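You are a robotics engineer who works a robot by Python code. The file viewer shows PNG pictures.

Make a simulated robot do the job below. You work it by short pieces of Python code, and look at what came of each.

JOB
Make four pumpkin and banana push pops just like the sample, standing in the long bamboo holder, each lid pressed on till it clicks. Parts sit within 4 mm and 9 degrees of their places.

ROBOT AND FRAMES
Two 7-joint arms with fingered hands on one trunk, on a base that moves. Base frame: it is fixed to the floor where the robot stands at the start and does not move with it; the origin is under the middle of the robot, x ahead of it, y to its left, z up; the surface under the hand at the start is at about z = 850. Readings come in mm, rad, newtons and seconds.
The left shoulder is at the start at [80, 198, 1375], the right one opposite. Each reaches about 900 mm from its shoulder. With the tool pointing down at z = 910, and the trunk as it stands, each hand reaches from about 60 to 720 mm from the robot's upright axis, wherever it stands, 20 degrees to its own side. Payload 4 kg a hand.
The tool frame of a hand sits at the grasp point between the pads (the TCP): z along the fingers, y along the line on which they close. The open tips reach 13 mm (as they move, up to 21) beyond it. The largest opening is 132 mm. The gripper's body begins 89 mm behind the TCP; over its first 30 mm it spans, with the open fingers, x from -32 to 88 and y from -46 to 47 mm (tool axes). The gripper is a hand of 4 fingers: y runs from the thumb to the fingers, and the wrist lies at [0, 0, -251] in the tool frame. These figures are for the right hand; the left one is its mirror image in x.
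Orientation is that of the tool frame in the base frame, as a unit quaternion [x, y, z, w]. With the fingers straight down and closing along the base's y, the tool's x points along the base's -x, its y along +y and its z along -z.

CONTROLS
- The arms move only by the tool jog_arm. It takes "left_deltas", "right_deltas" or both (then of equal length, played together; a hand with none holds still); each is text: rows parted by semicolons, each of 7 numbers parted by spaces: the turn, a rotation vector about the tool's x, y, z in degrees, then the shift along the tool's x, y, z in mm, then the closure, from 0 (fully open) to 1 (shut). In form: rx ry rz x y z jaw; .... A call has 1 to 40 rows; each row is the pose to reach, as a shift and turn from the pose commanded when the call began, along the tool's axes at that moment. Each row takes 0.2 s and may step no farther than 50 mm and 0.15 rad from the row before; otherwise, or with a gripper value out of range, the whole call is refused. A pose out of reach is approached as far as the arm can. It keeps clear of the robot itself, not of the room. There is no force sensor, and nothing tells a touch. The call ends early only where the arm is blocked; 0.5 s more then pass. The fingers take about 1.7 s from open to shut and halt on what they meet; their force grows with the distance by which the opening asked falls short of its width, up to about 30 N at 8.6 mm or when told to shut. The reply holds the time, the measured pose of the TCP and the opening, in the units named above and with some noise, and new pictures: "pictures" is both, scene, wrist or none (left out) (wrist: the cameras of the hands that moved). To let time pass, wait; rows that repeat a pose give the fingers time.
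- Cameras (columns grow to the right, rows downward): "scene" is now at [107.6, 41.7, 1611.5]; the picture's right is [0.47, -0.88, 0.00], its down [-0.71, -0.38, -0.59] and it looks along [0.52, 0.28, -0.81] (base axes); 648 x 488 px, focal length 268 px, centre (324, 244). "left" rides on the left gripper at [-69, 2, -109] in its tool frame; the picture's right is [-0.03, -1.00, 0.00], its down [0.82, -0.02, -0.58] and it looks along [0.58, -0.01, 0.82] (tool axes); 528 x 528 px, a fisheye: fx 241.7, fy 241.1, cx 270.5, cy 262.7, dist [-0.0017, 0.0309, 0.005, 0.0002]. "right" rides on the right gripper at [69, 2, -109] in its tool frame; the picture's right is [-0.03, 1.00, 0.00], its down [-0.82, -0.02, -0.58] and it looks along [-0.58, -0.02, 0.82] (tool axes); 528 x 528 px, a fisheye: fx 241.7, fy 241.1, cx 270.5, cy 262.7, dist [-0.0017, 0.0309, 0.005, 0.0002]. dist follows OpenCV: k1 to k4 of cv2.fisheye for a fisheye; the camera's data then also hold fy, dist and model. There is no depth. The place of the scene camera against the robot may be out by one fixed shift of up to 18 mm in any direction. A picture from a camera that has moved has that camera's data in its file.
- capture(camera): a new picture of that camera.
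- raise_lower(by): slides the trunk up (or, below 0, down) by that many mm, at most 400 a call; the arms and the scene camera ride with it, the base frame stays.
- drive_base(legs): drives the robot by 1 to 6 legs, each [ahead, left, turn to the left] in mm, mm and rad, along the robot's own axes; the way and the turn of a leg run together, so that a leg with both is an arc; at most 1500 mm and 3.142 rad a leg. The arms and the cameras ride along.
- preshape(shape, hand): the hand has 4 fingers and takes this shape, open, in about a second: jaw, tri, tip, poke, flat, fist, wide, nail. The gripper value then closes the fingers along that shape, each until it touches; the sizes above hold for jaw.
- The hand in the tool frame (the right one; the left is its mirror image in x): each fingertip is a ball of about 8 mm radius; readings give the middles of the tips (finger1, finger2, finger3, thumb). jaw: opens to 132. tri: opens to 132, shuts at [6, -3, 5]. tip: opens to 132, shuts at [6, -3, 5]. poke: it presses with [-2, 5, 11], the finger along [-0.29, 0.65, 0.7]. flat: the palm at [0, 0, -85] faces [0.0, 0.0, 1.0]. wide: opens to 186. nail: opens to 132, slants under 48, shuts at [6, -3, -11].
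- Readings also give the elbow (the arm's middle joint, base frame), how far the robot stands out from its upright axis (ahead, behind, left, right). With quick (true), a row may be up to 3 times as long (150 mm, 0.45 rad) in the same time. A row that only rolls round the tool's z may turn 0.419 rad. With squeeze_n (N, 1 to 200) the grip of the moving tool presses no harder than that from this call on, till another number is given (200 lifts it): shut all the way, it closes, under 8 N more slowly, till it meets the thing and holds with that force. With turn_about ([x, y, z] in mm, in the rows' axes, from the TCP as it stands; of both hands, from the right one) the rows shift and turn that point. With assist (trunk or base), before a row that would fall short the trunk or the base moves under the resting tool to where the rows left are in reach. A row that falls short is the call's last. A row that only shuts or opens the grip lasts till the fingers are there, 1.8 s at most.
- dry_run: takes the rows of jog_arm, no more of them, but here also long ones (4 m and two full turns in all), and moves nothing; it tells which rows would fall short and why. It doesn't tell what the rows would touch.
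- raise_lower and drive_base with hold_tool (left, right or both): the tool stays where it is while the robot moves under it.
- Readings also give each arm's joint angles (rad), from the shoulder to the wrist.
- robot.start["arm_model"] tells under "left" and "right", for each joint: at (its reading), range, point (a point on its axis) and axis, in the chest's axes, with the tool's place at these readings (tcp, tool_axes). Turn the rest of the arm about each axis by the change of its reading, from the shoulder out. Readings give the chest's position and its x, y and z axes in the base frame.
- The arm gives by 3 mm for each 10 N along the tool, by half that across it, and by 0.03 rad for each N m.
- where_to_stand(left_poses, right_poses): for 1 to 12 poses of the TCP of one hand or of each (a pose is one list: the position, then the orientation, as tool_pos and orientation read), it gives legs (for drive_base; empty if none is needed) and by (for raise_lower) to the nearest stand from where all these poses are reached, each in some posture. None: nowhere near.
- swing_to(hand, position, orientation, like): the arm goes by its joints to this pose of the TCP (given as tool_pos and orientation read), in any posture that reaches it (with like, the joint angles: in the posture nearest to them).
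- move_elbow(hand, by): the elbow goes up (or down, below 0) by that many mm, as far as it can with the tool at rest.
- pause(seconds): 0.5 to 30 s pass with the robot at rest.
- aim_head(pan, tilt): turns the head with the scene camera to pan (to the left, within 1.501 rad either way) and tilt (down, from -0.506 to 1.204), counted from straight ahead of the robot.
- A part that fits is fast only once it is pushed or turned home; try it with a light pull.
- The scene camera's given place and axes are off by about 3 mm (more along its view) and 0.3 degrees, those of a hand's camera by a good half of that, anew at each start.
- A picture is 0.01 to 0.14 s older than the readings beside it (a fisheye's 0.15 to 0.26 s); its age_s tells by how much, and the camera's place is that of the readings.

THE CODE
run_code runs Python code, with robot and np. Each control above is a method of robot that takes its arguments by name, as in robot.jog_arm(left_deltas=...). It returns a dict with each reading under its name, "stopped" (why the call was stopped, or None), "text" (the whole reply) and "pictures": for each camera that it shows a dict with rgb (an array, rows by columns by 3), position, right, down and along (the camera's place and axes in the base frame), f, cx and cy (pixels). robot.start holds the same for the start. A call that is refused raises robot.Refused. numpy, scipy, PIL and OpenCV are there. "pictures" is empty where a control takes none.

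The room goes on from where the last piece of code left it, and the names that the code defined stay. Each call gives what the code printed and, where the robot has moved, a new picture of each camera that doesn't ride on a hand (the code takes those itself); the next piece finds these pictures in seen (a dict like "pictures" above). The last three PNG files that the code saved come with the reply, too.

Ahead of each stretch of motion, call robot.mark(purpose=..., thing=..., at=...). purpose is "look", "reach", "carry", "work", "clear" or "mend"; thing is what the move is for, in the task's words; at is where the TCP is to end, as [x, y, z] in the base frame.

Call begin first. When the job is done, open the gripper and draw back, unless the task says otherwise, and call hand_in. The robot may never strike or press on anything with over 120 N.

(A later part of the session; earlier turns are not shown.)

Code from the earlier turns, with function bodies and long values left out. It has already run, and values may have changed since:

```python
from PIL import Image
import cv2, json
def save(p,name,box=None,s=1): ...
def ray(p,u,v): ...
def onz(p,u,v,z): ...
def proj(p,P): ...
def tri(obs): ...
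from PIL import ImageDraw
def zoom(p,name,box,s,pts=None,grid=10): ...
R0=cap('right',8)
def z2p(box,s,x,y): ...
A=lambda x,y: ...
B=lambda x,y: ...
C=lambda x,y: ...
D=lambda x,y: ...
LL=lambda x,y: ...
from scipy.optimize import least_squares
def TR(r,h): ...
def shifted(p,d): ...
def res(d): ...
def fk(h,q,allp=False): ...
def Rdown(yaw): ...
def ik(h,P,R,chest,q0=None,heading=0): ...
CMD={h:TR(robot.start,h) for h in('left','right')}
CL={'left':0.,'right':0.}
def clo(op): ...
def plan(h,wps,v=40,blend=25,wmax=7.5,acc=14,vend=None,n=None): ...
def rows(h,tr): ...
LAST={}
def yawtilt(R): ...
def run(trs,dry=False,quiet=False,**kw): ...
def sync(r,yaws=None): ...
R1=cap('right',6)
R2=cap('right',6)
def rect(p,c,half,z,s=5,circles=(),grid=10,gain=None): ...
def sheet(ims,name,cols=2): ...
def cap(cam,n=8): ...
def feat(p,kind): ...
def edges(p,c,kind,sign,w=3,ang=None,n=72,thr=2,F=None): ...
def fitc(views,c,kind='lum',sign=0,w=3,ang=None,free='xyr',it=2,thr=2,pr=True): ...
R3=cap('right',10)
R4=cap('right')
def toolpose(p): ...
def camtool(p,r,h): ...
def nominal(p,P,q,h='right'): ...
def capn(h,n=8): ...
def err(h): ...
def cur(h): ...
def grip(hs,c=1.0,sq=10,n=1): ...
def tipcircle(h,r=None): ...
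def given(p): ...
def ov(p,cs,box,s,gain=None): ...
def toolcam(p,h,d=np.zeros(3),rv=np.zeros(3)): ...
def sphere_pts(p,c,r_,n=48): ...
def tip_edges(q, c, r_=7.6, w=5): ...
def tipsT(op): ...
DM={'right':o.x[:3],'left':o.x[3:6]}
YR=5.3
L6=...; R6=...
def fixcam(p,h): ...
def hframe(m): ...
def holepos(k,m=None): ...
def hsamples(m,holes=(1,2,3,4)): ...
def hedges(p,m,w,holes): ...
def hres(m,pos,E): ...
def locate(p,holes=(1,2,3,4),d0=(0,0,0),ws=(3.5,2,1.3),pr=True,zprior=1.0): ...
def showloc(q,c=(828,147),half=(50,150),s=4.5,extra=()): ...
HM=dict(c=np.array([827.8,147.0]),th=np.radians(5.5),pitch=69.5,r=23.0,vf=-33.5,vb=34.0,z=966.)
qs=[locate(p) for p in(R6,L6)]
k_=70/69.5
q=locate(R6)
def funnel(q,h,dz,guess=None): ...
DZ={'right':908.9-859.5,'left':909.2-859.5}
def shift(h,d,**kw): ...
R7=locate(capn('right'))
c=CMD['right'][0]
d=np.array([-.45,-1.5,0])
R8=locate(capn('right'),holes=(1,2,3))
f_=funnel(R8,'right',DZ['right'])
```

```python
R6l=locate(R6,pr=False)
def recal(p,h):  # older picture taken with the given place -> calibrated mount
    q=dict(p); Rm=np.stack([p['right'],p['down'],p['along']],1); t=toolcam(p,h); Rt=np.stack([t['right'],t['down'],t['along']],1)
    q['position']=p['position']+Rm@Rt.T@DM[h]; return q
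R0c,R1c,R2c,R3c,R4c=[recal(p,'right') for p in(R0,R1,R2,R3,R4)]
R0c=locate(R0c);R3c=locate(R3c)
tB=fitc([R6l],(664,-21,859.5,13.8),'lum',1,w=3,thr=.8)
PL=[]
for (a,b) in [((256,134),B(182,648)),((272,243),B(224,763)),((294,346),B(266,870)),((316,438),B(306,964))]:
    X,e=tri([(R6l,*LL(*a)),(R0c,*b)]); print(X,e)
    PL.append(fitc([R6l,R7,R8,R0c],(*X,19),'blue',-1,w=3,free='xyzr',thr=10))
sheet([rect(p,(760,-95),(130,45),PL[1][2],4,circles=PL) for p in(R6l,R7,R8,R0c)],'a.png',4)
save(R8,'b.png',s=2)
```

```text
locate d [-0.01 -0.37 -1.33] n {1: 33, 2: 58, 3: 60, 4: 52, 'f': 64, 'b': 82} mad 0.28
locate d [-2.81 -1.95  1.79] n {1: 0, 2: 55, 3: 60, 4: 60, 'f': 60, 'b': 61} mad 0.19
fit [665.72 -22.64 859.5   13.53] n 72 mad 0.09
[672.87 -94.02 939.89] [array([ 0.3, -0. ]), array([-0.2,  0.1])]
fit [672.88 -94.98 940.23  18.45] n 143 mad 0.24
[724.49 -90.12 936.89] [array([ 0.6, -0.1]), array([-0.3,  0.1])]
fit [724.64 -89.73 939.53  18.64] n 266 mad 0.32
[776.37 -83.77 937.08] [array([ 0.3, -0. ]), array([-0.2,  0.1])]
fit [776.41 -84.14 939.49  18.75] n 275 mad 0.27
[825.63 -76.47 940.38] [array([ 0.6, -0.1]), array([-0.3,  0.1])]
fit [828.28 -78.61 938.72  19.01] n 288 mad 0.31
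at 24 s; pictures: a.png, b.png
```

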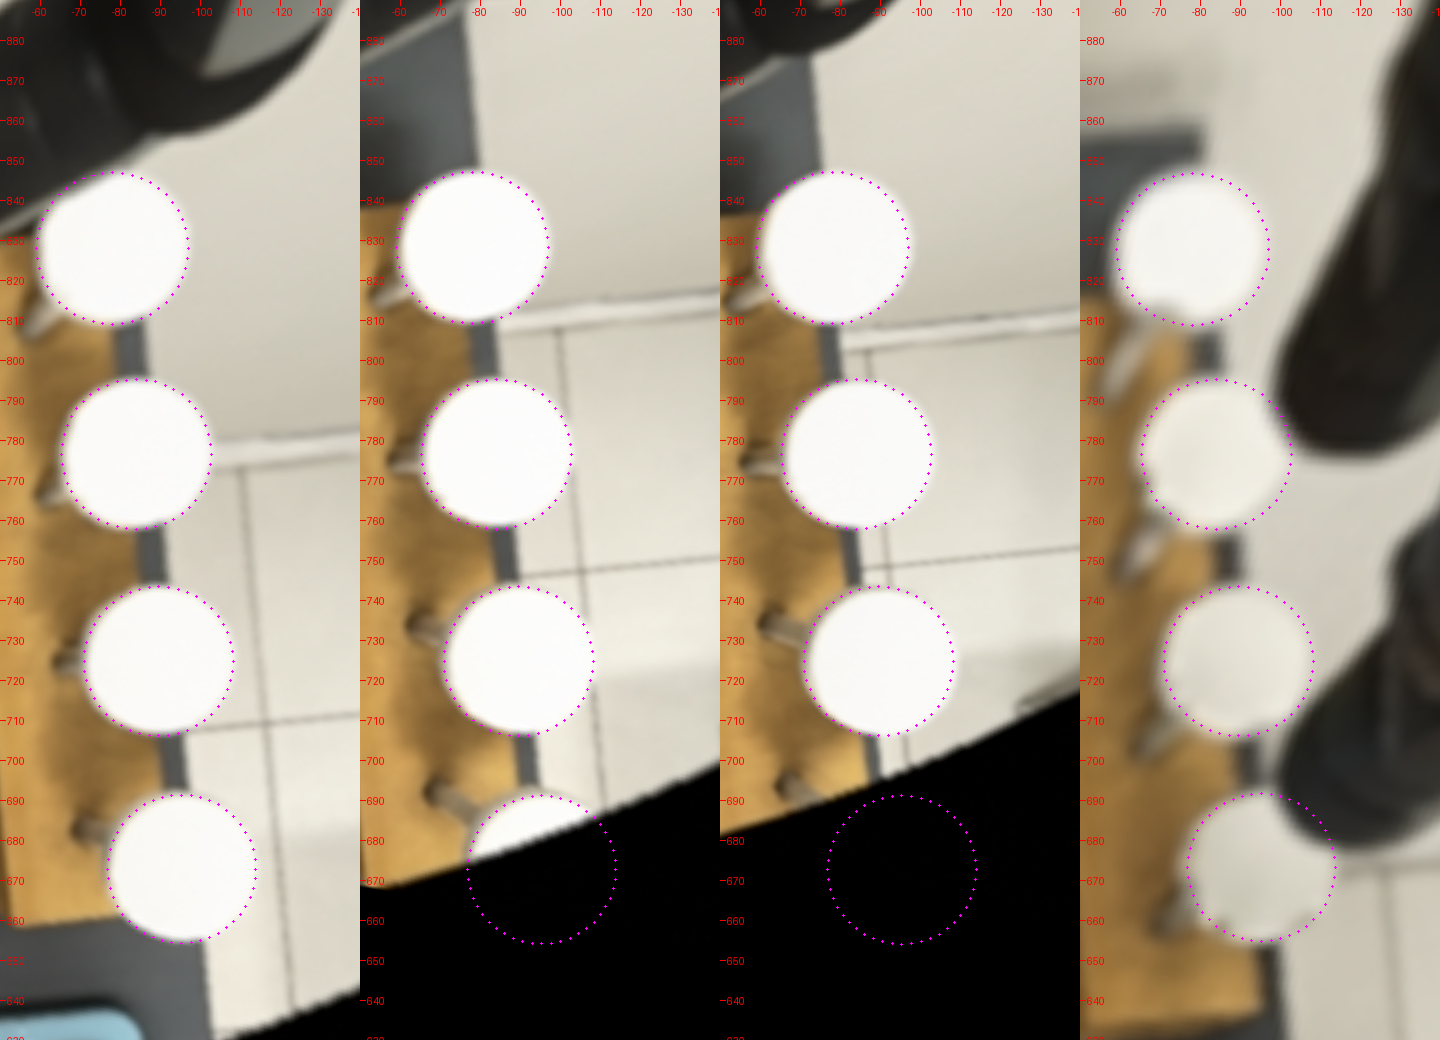

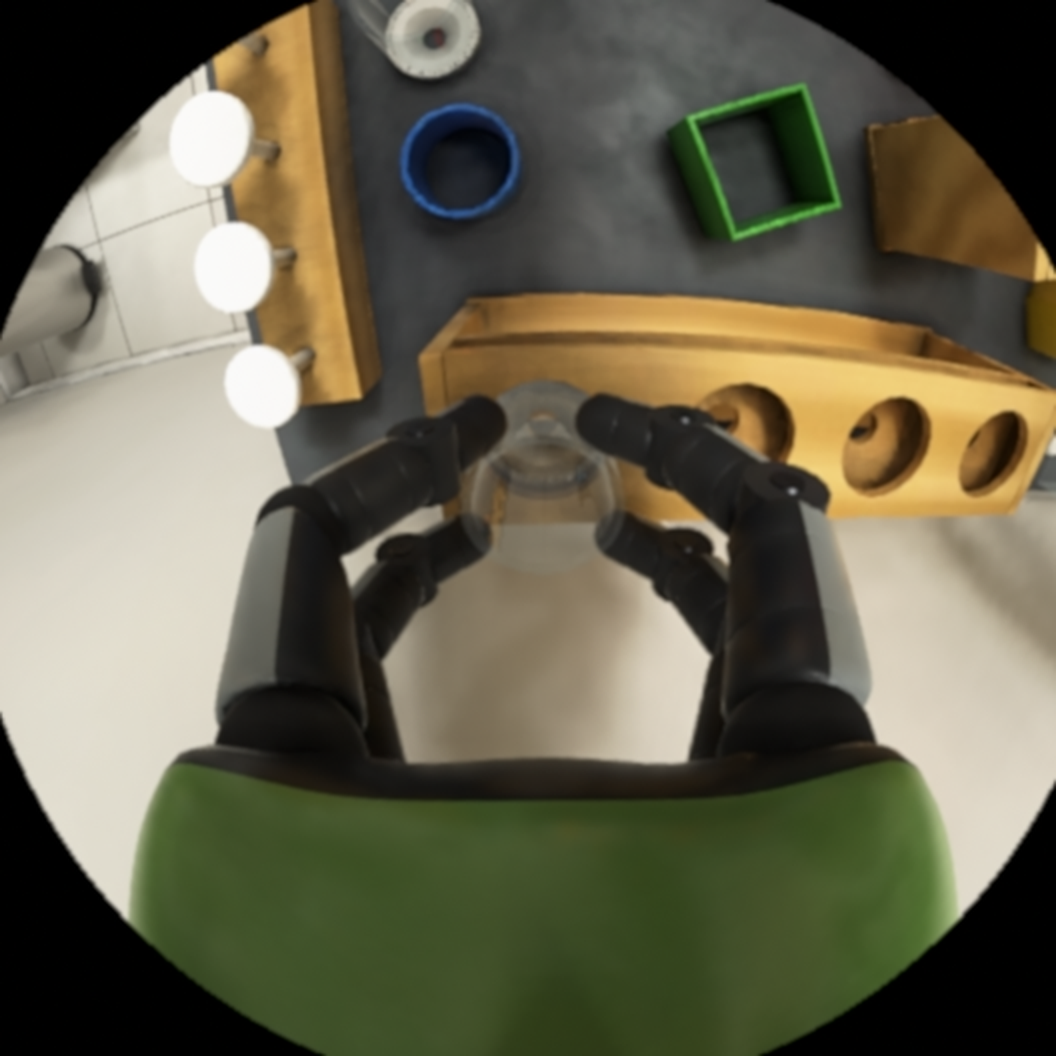

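```python
def sideview(p,h,xp=18,s=4):
    q=toolcam(p,h); sx=1 if h=='right' else -1
    ys=np.arange(-95,95,1/s); zs=np.arange(-80,25,1/s); Z,Y=np.meshgrid(zs,ys,indexing='ij')
    uv=proj(q,np.stack([np.full_like(Y,xp*sx),Y,Z],-1)).astype(np.float32)
    a=cv2.remap(p['rgb'],uv[...,0],uv[...,1],cv2.INTER_CUBIC); a=(255*(a/255.)**.6).astype(np.uint8)
    im=Image.fromarray(a);d=ImageDraw.Draw(im)
    for y in range(-90,91,10): d.line([(y+95)*s,0,(y+95)*s,im.height],fill=(255,0,0) if y%50==0 else (120,160,255)); d.text(((y+95)*s+2,0),str(y),fill='red')
    for z in range(-80,21,10): d.line([0,(z+80)*s,im.width,(z+80)*s],fill=(255,0,0) if z==0 else (120,160,255)); d.text((0,(z+80)*s),str(z),fill='red')
    return im
sheet([sideview(R2,'right'),sideview(R4,'right'),sideview(R6,'right'),sideview(L6,'left')],'a.png',2)
```

```text
at 24 s; pictures: a.png
```

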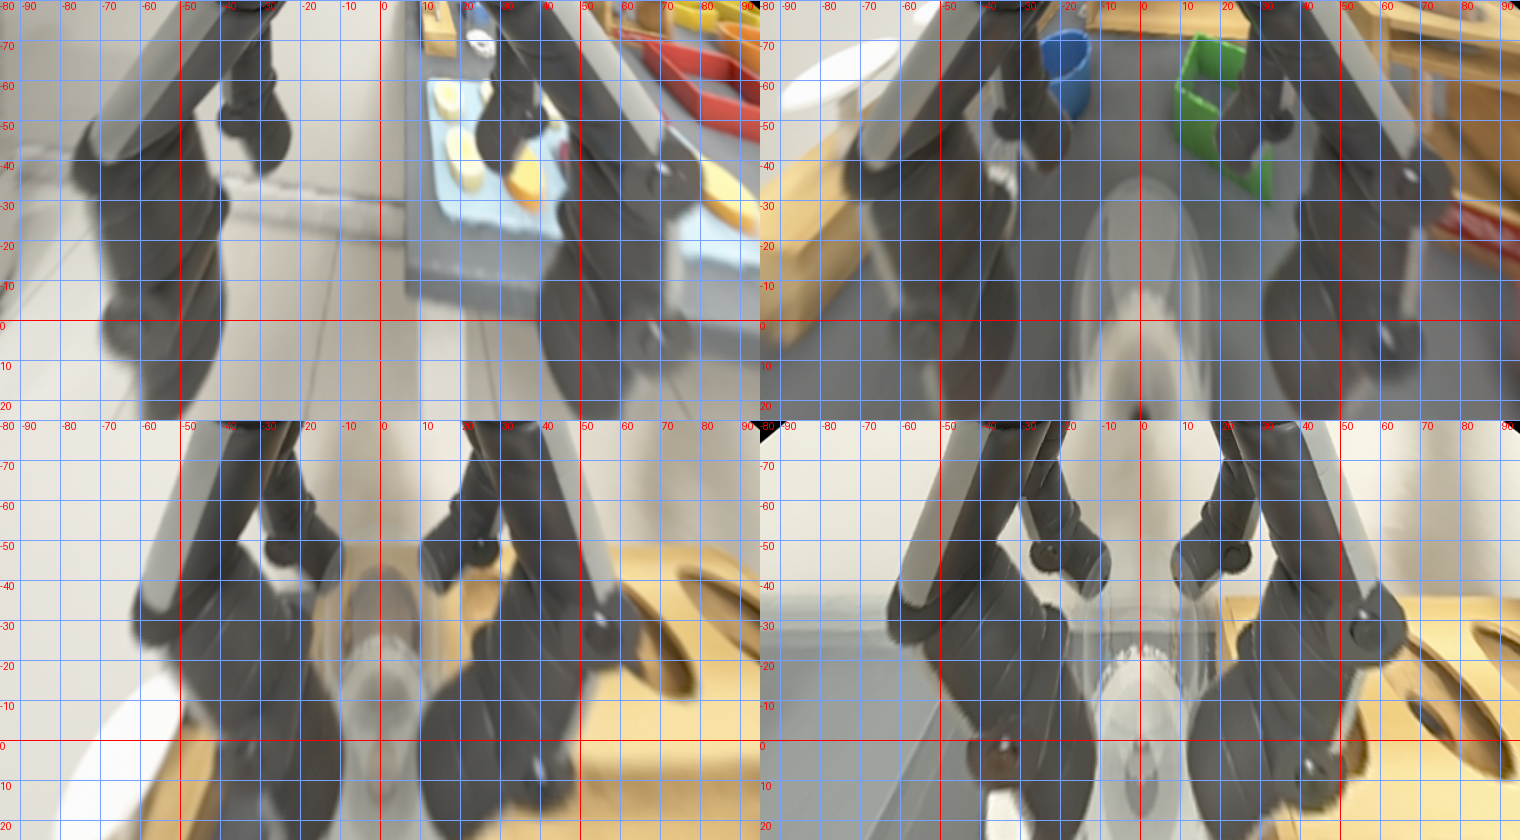

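```python
robot.mark(purpose='clear',thing='push pop tube',at=[835,41,1035])
run({'right':[(CMD['right'][0],CMD['right'][1],clo(48))]})
robot.mark(purpose='carry',thing='push pop tube to the long bamboo holder (right hand reaches for the next tube)',at=[822,181,1004])
ql=locate(L6); fl=funnel(ql,'left',DZ['left']); d=holepos(2)+[0,0,4+9.5]-fl[:3]; print(fl,d)
c=CMD['left'][0]; tl=plan('left',[(c+[d[0],d[1],-22],),(c+d,)],blend=18,v=[30,15])
c=CMD['right'][0]; tr_=plan('right',[(c+[0,0,34],),((730,5,1030),Rdown(-25),clo(56)),((667.2,-20.6,965),Rdown(-50),clo(58)),((667.2,-20.6,936),)],blend=[15,60,20])
print(len(tl),len(tr_))
tl=[(CMD['left'][0],CMD['left'][1],CL['left'])]*2+tl
d=run({'left':tl,'right':tr_},dry=True)
if 'every row' in d['text']:
    run({'left':tl,'right':tr_})
    L7=locate(capn('left'),holes=(1,2,3)); fl=funnel(L7,'left',DZ['left']); print(fl,holepos(2)-fl[:3],LAST['left_fingertips'])
    R9=capn('right'); tB2=fitc([R9],(665.7,-22.6,859.5,13.8),'lum',1,w=3,thr=.8)
    sheet([showloc(L7),zoom(L7,None,(170,150,370,320),4)],'a.png',1); save(R9,'b.png',s=2)
```

```text
right 1 rows t 25.9 pos [ 834.1   41.1 1004. ] err [-1.55 -1.91  0.01] ypr [ 5.27  0.23 -0.1 ] open 47.1 q [0.037, 0.234, 0.916, 0.681, 2.29, 2.313, 0.592]
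locate d [-0.11 -0.05 -0.55] n {1: 14, 2: 39, 3: 60, 4: 52, 'f': 74, 'b': 26} mad 0.27
[ 766.15  342.7  1022.66   13.93] [  58.35 -160.86  -43.16]
9 12
12 rows every row is in reach
left fingertips at the last pose, as now bent (base frame): [[806.0, 161.0, 1023.0], [842.0, 163.0, 1023.0], [838.0, 205.0, 1023.0], [801.0, 199.0, 1023.0]]
right fingertips at the last pose, as now bent (base frame): [[679.0, 12.0, 930.0], [702.0, -16.0, 931.0], [653.0, -57.0, 931.0], [629.0, -29.0, 930.0]]
left 12 rows t 28.9 pos [ 822.1  182.3 1025.7] err [-1.25 -1.84 -1.14] ypr [-174.61    0.23    0.01] open 25.9 q [-0.503, 0.555, 0.784, 0.396, 0.742, -2.147, -0.232]
right 12 rows t 28.9 pos [664.6 -23.6 935.6] err [-2.6 -3.  -0.4] ypr [-49.8    0.2    0.16] open 56.3 q [0.241, -0.428, 0.972, 1.319, 2.255, 2.372, 1.312]
locate d [-1.13 -0.47  2.43] n {1: 36, 2: 13, 3: 34, 'f': 84, 'b': 35} mad 0.20
[822.59 182.22 978.44  13.8 ] [  1.91  -0.38 -12.44] [[-18.1, 20.0, 5.2], [16.9, 21.4, 5.2], [18.2, -21.8, 5.0], [-18.6, -18.5, 4.9]]
fit [666.06 -24.41 859.5   13.82] n 72 mad 0.09
at 29 s; pictures: scene, a.png, b.png
```

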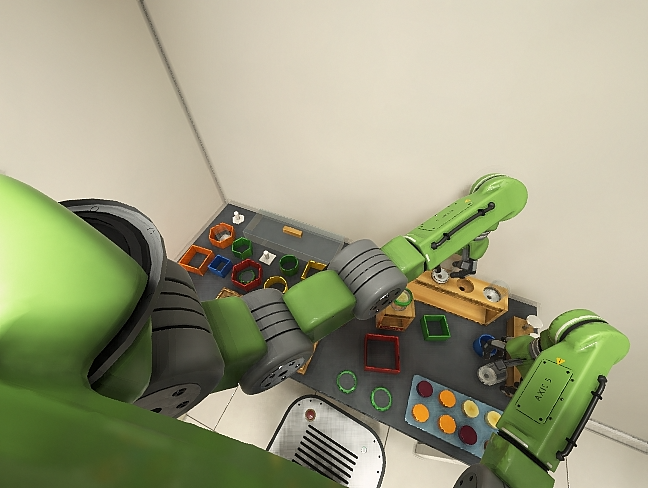

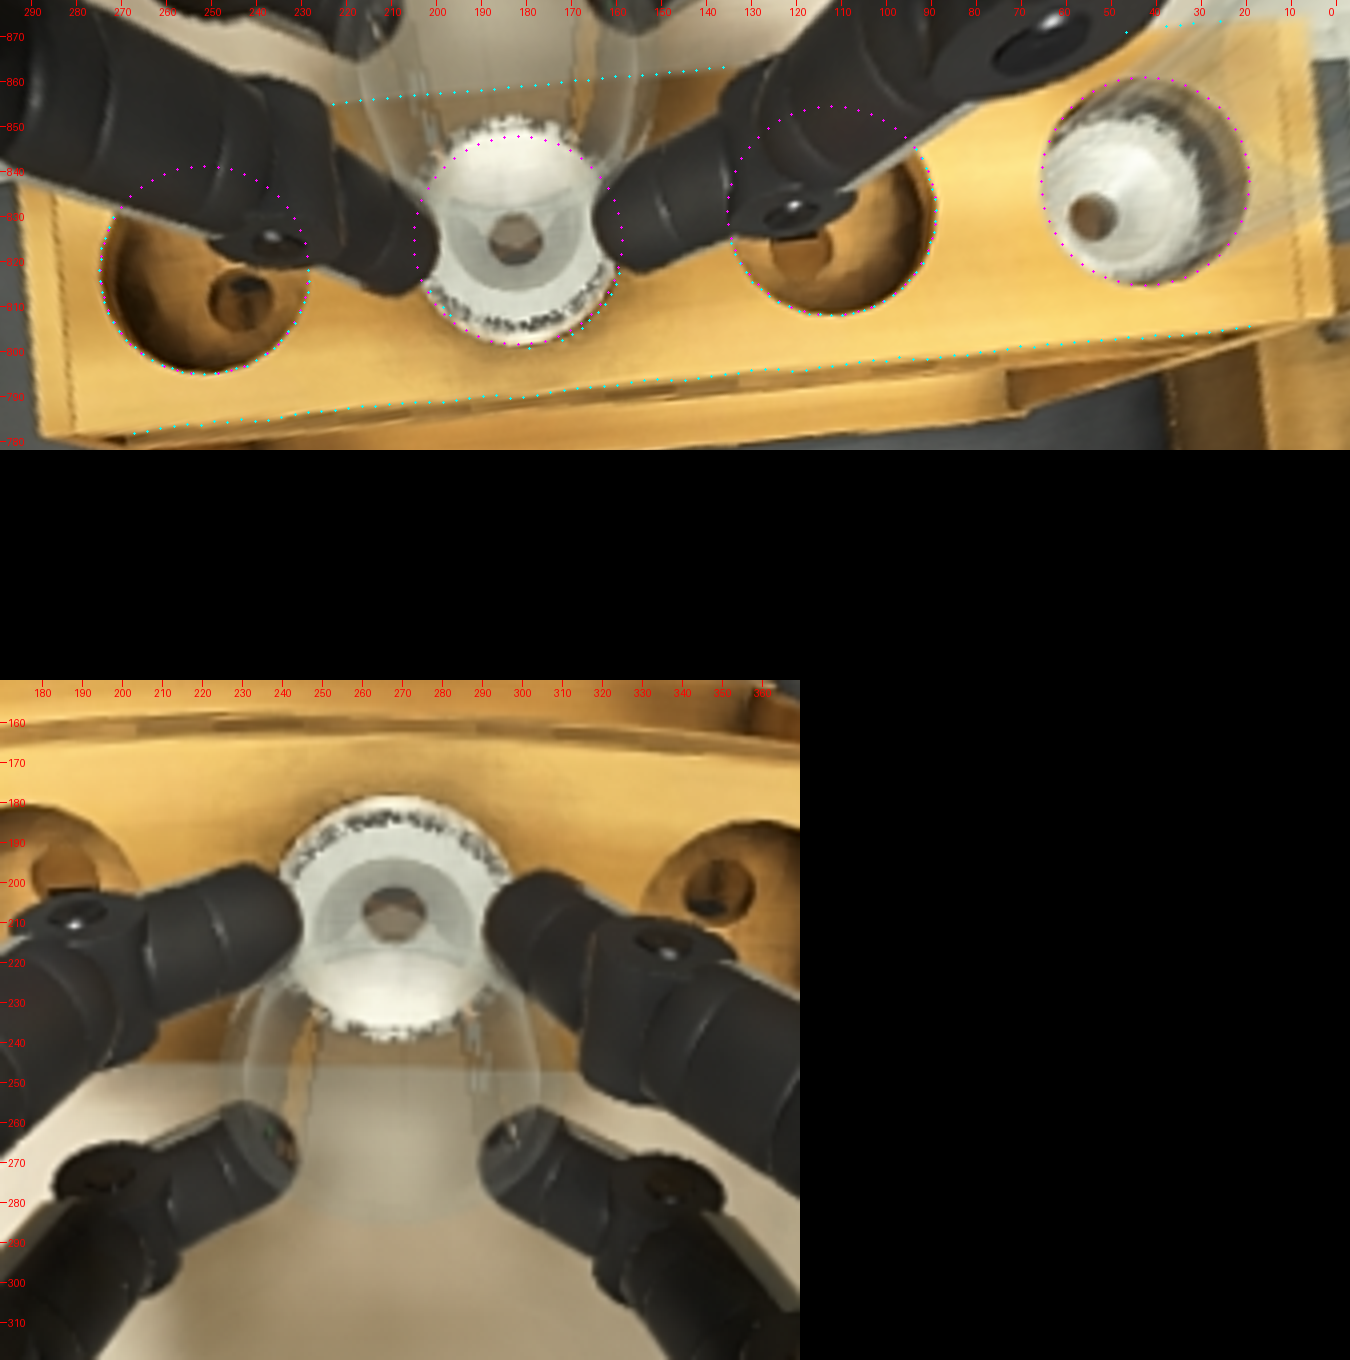

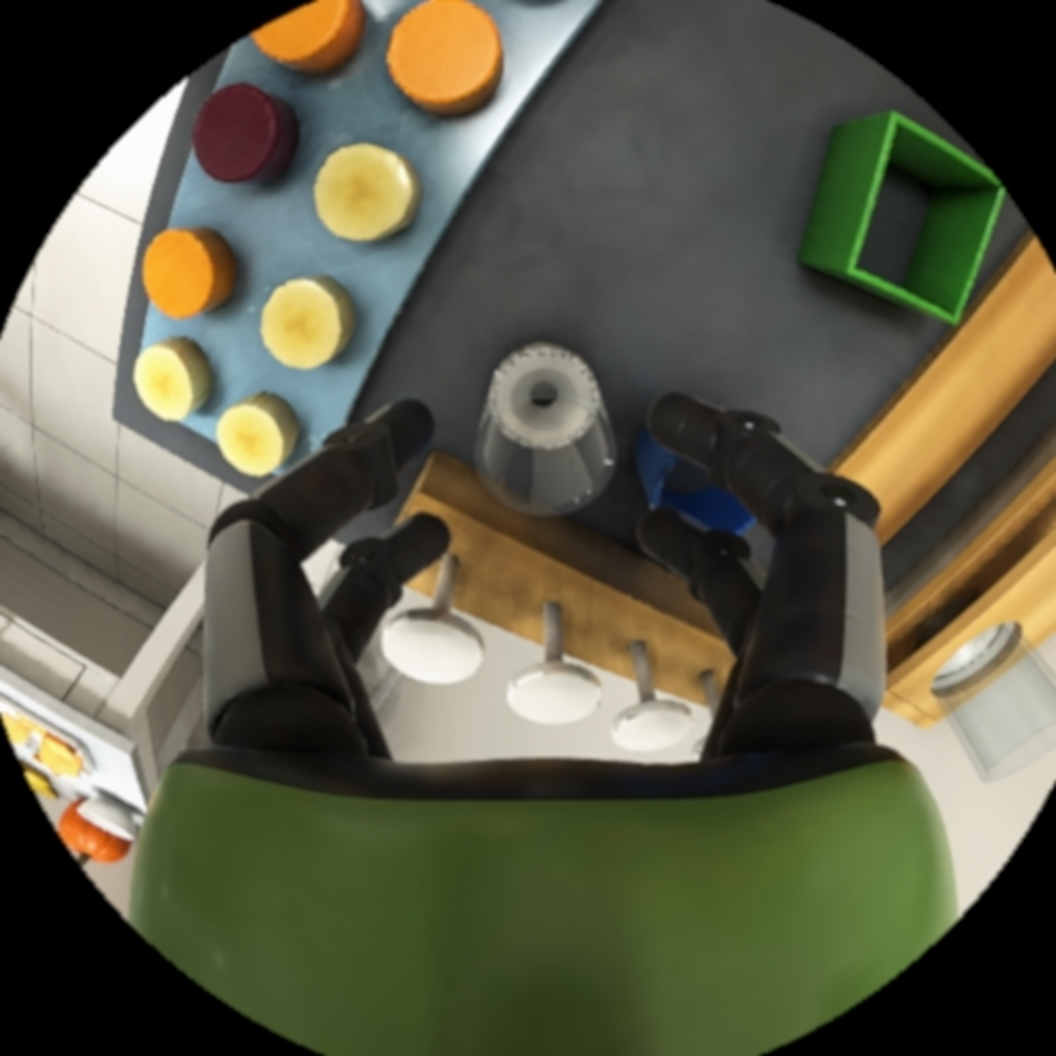

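```python
c=CMD['left'][0]; d=np.array([1.9,-.4,0])
tl=plan('left',[(c+d+[0,0,-.3],),(c+d+[0,0,-23.6],)],v=[2,9],blend=0,acc=6)
c=CMD['right'][0]; tr_=plan('right',[(c+[1.2,-.8,-26],)],v=12)
run({'left':tl,'right':tr_})
L8=locate(capn('left'),holes=(1,3)); fl=funnel(L8,'left',DZ['left']); print(fl,holepos(2)-fl[:3],LAST['left_fingertips'])
R10=capn('right')
sheet([zoom(L8,None,(170,150,370,320),4),zoom(R10,None,(130,150,400,400),3)],'a.png',2)
```

```text
left 5 rows t 30.4 pos [ 824.2  182.9 1003.2] err [-1.05 -0.84 -0.04] ypr [-174.61    0.23    0.01] open 26.0 q [-0.501, 0.571, 0.712, 0.405, 0.7, -2.073, -0.278]
right 5 rows t 30.4 pos [666.2 -23.5 909.7] err [-2.2 -2.1 -0.3] ypr [-49.8    0.2    0.16] open 56.3 q [0.243, -0.387, 0.878, 1.318, 2.325, 2.269, 1.381]
locate d [-1.37 -0.5   2.17] n {1: 32, 3: 30, 'f': 84, 'b': 41} mad 0.21
[825.21 182.54 955.67  13.97] [-0.71 -0.7  10.33] [[-18.1, 20.0, 5.2], [16.9, 21.4, 5.2], [18.2, -21.8, 5.0], [-18.6, -18.5, 4.9]]
at 30 s; pictures: scene, a.png
```

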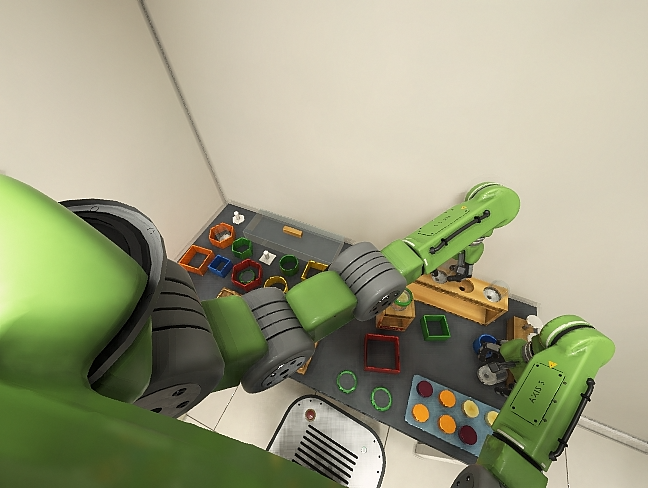

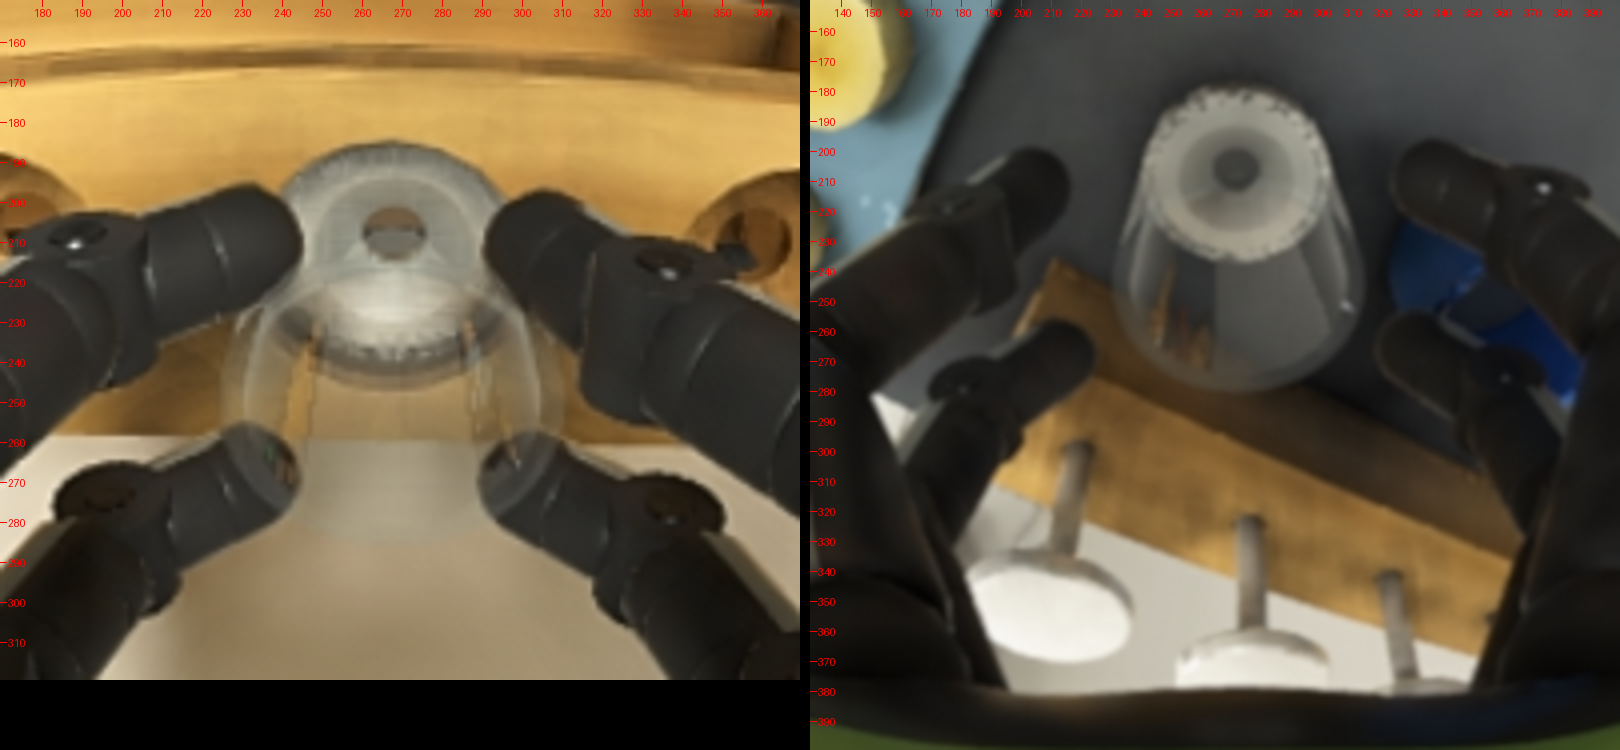

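```python
run({'left':[(CMD['left'][0],CMD['left'][1],clo(48))],'right':[(CMD['right'][0],CMD['right'][1],1.0)]},squeeze_n=10)
print(LAST['right_fingertips'],tipcircle('right'))
R11=capn('right'); DZ['right']=cur('right')[2]-859.5; fr=funnel(R11,'right',DZ['right']); offB=R11['R'].T@(fr[:3]-R11['tcp']); print(fr,offB)
tgt=holepos(3)+[0,0,5+9.5]-Rdown(YR)@offB+[1.3,1.5,0]; print(tgt)
robot.mark(purpose='carry',thing='push pop tube to the long bamboo holder (left hand reaches for the last tube)',at=[831,112,1004])
c=CMD['left'][0]; tl=plan('left',[(c+[0,0,36],),((790,420,1040),Rdown(-168),clo(52)),((740,680,1010),Rdown(-152),clo(56)),((688,892,975),Rdown(-140),clo(58)),((688,892,955),)],blend=[15,100,100,15])
c=CMD['right'][0]; tr_=plan('right',[(c+[0,0,75],),((740,85,1050),Rdown(-12)),(tgt+[0,0,16],Rdown(YR)),(tgt,)],blend=[30,50,12],v=[30,35,30,12],n=len(tl)-3)
print(len(tl),len(tr_))
d=run({'left':tl,'right':tr_},dry=True)
for a,b in zip(tl,tr_): print(a[0],b[0])
```

```text
left 1 rows t 31.9 pos [ 823.5  181.4 1004.2] err [-1.75 -2.34  0.96] ypr [-174.61    0.23    0.01] open 48.0 q [-0.501, 0.571, 0.71, 0.405, 0.698, -2.072, -0.279]
right 1 rows t 31.9 pos [666.3 -23.5 909.5] err [-2.1 -2.1 -0.5] ypr [-49.8    0.2    0.16] open 24.8 q [0.243, -0.387, 0.878, 1.318, 2.325, 2.269, 1.379]
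[[18.4, 22.9, 6.0], [-18.1, 23.1, 4.4], [-18.2, -21.8, 4.9], [18.9, -19.9, 5.4]] (array([-0.38,  0.93, 28.64]), array([ 0.26, -0.25,  0.25, -0.26]))
[667.01 -23.64 859.5   13.81] [-0.74  0.31 50.  ]
[ 831.69  113.28 1030.5 ]
23 20
23 rows every row is in reach
left fingertips at the last pose, as now bent (base frame): [[695.0, 854.0, 952.0], [722.0, 877.0, 952.0], [681.0, 926.0, 952.0], [653.0, 903.0, 951.0]]
right fingertips at the last pose, as now bent (base frame): [[810.0, 132.0, 1024.0], [846.0, 136.0, 1025.0], [850.0, 92.0, 1025.0], [813.0, 91.0, 1024.0]]
[ 825.25  183.74 1009.75] [668.4  -21.4  913.38]
[ 825.18  184.24 1029.24] [668.4 -21.4 923.5]
[ 821.09  211.62 1039.33] [668.4  -21.4  940.38]
[ 815.4   249.76 1039.46] [668.57 -21.15 961.18]
[ 809.71  287.9  1039.58] [672.11 -15.88 980.83]
[ 804.02  326.04 1039.69] [677.61  -7.71 991.98]
[ 798.13  364.15 1039.27] [ 686.73    5.84 1001.64]
[ 791.95  402.19 1037.99] [ 696.54   20.42 1010.55]
[ 785.46  440.15 1035.84] [ 706.36   35.01 1019.46]
[ 778.67  477.99 1032.83] [ 716.18   49.58 1028.36]
[ 771.6   515.7  1028.96] [ 726.98   63.08 1036.11]
[ 764.36  553.33 1024.62] [ 739.15   74.59 1041.88]
[ 757.11  590.96 1020.26] [ 753.1    84.53 1045.88]
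[ 749.62  628.51 1015.67] [ 771.5    93.94 1048.17]
[ 741.77  665.94 1010.74] [ 791.16  100.78 1048.05]
[ 733.56  703.25 1005.47] [ 810.8   106.84 1047.29]
[725.   740.43 999.86] [ 825.17  111.27 1046.26]
[716.09 777.48 993.91] [ 831.02  113.07 1041.92]
[707.02 814.46 987.8 ] [ 831.69  113.28 1033.87]
[697.95 851.44 981.7 ] [ 831.69  113.28 1030.5 ]
at 32 s; pictures: scene
```

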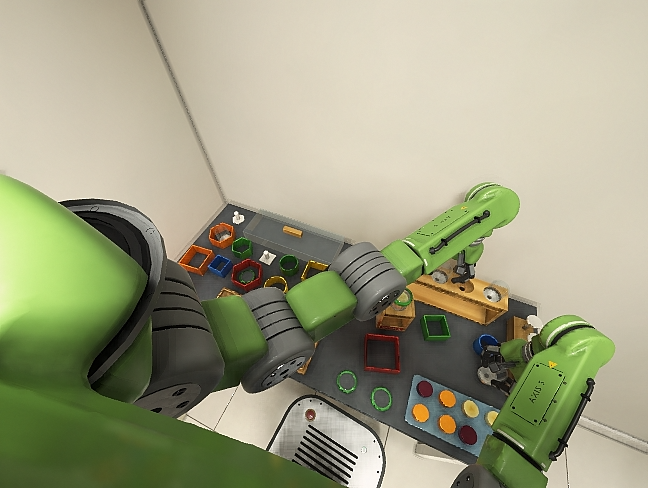

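```python
run({'left':tl,'right':tr_})
R12=locate(capn('right'),holes=(1,3)); fr=funnel(R12,'right',DZ['right']); print(fr,holepos(3)-fr[:3],LAST['right_fingertips'])
L9=capn('left'); tD=fitc([L9],(688,892,859.5,13.8),'lum',1,w=5,thr=.8)
sheet([showloc(R12),zoom(R12,None,(170,150,370,320),4)],'a.png',1); save(L9,'b.png',s=2); sheet([rect(L9,(688,892),50,859.5,7,circles=[tD]),rect(L9,(688,892),50,912.5,7)],'c.png')
```

```text
left 23 rows t 37.9 pos [688.1 888.9 958. ] err [ 0.1 -3.1  3. ] ypr [-140.23    0.11    0.04] open 57.7 q [0.869, 0.578, 0.55, 0.489, 0.648, -1.969, -1.103]
right 23 rows t 37.9 pos [ 831.5  111.1 1029.8] err [-0.19 -2.18 -0.7 ] ypr [5.27 0.   0.  ] open 24.1 q [-0.096, 0.232, 0.958, 0.703, 2.215, 2.423, 0.651]
locate d [-1.43  1.44  0.85] n {1: 60, 3: 20, 'f': 84, 'b': 21} mad 0.20
[831.09 112.3  980.65  13.96] [  0.01  -0.15 -14.65] [[18.5, 21.4, 5.4], [-18.3, 21.5, 5.4], [-18.6, -19.7, 5.4], [18.7, -19.5, 5.8]]
fit [687.64 893.29 859.5   11.7 ] n 61 mad 1.01
at 38 s; pictures: scene, a.png, b.png, c.png
```

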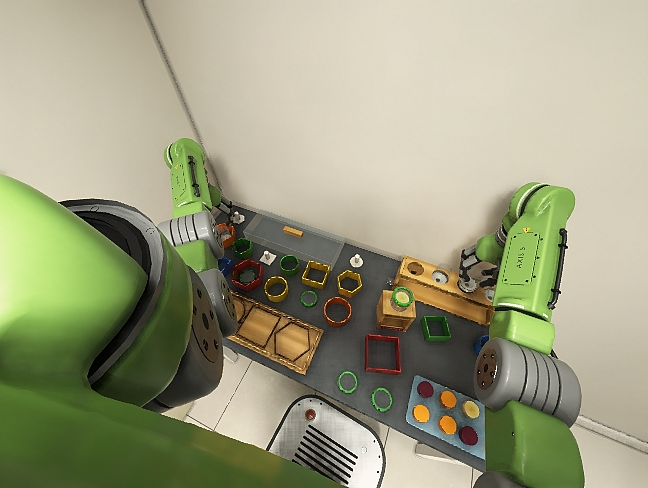

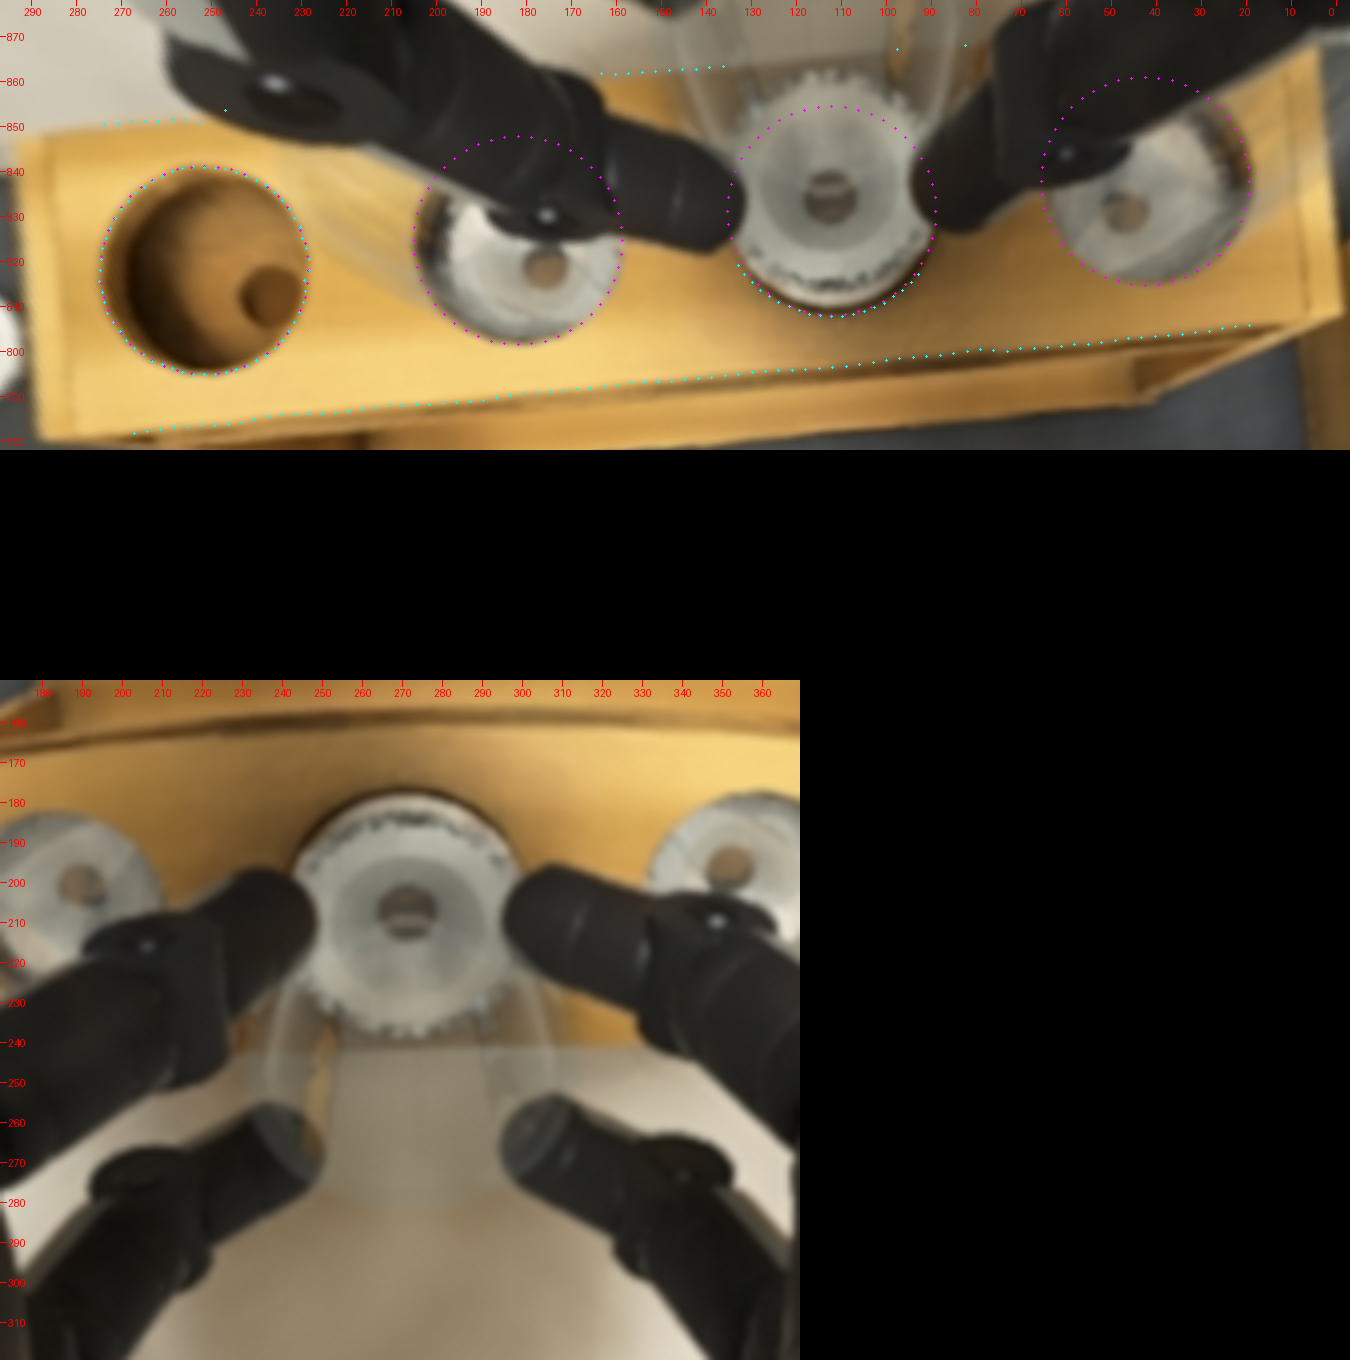

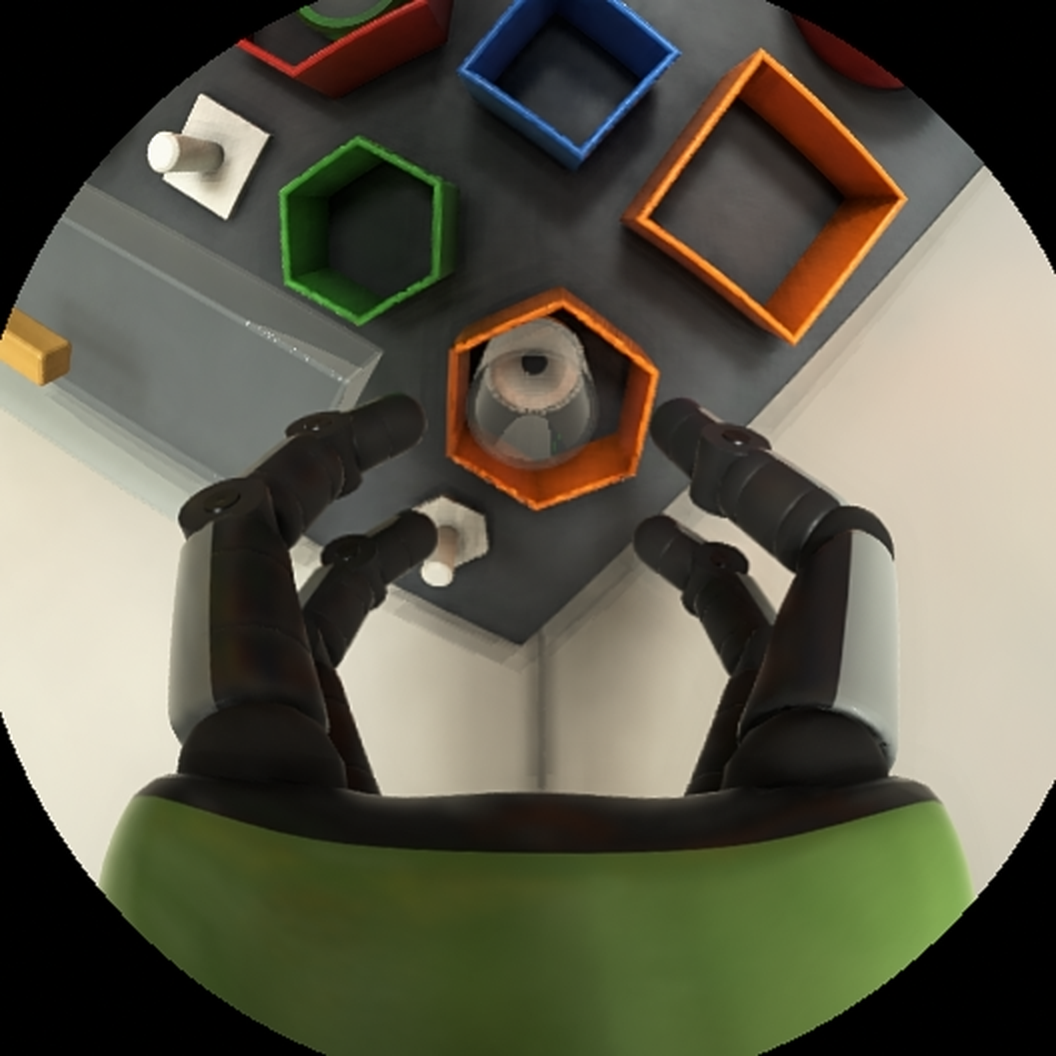

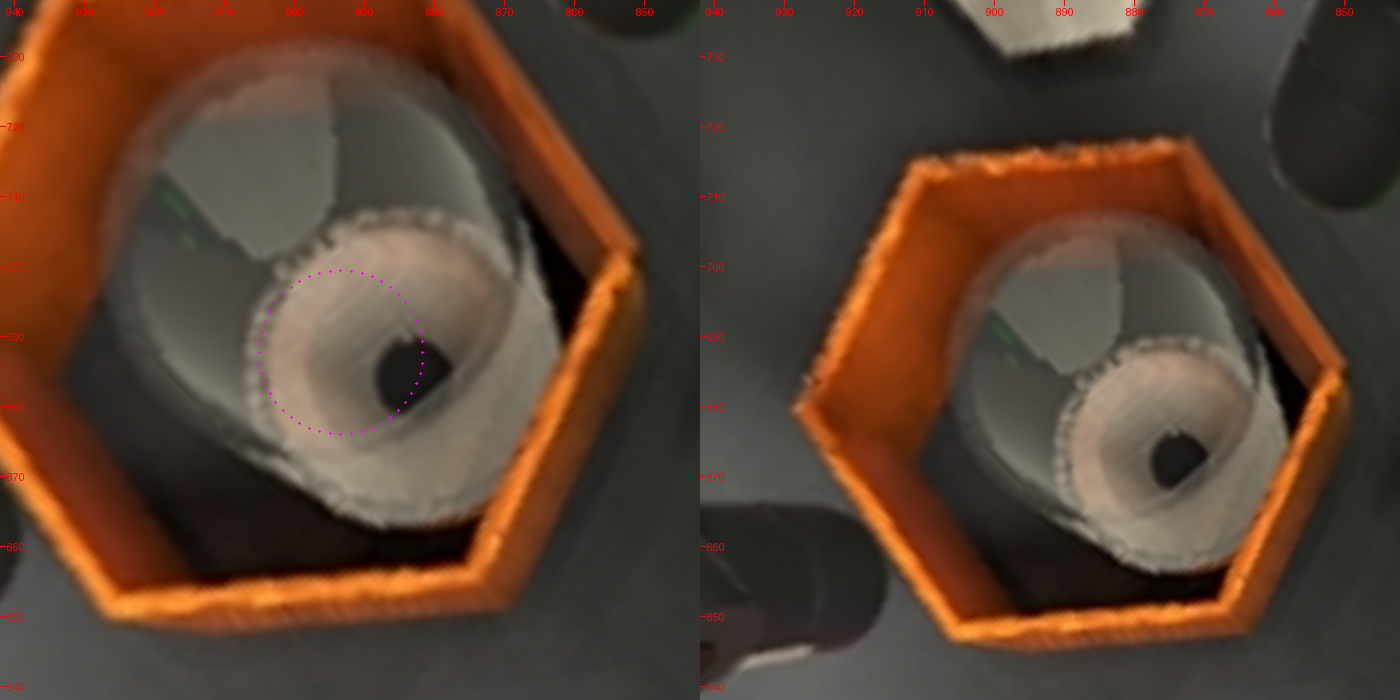

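```python
tD=fitc([L9],(685.3,884.3,912.5,22.1),'blue',-1,w=2,ang=[(-40,130)],thr=.5)
c=CMD['right'][0]; tr_=plan('right',[(c+[0,-.15,-25.7],)],v=9,acc=6)
c=CMD['left'][0]; d=np.r_[tD[:2],910.]-cur('left'); print(d)
tl=plan('left',[(c+[d[0],d[1],-20],),(c+d,)],v=16,blend=10)
run({'left':tl,'right':tr_})
R13=locate(capn('right'),holes=(1,)); fr=funnel(R13,'right',DZ['right']); print(fr,holepos(3)-fr[:3],LAST['right_fingertips'])
L10=capn('left'); print(fitc([L10],(*tD[:2],912.5,22.1),'blue',-1,w=2,ang=[(-40,130)],thr=.5))
sheet([zoom(R13,None,(170,150,370,320),4),zoom(L10,None,(170,150,370,320),4)],'a.png',2)
# plunger details from the earlier close views
sheet([zoom(R9,None,(170,260,380,385),7),zoom(R4,None,(40,200,160,360),5)],'b.png',1)
```

```text
fit [685.55 884.35 912.5   22.4 ] n 35 mad 0.11
[ -2.55  -4.55 -48.  ]
left 5 rows t 39.3 pos [686.5 884.8 909.4] err [ 1.05 -2.65  2.4 ] ypr [-140.23    0.11    0.04] open 57.7 q [0.867, 0.614, 0.41, 0.471, 0.565, -1.803, -1.183]
right 5 rows t 39.3 pos [ 830.4  110.8 1005.3] err [-1.29 -2.33  0.5 ] ypr [ 5.27 -0.11 -0.12] open 24.1 q [-0.094, 0.225, 0.906, 0.705, 2.288, 2.32, 0.723]
locate d [-0.14  0.17 -0.65] n {1: 60, 'f': 84, 'b': 34} mad 0.18
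[832.03 111.78 954.65  13.99] [-0.93  0.38 11.35] [[18.5, 21.4, 5.4], [-18.3, 21.5, 5.4], [-18.6, -19.7, 5.4], [18.7, -19.5, 5.8]]
fit [685.11 884.63 912.5   22.36] n 35 mad 0.08
[685.11 884.63 912.5   22.36]
at 39 s; pictures: scene, a.png, b.png
```

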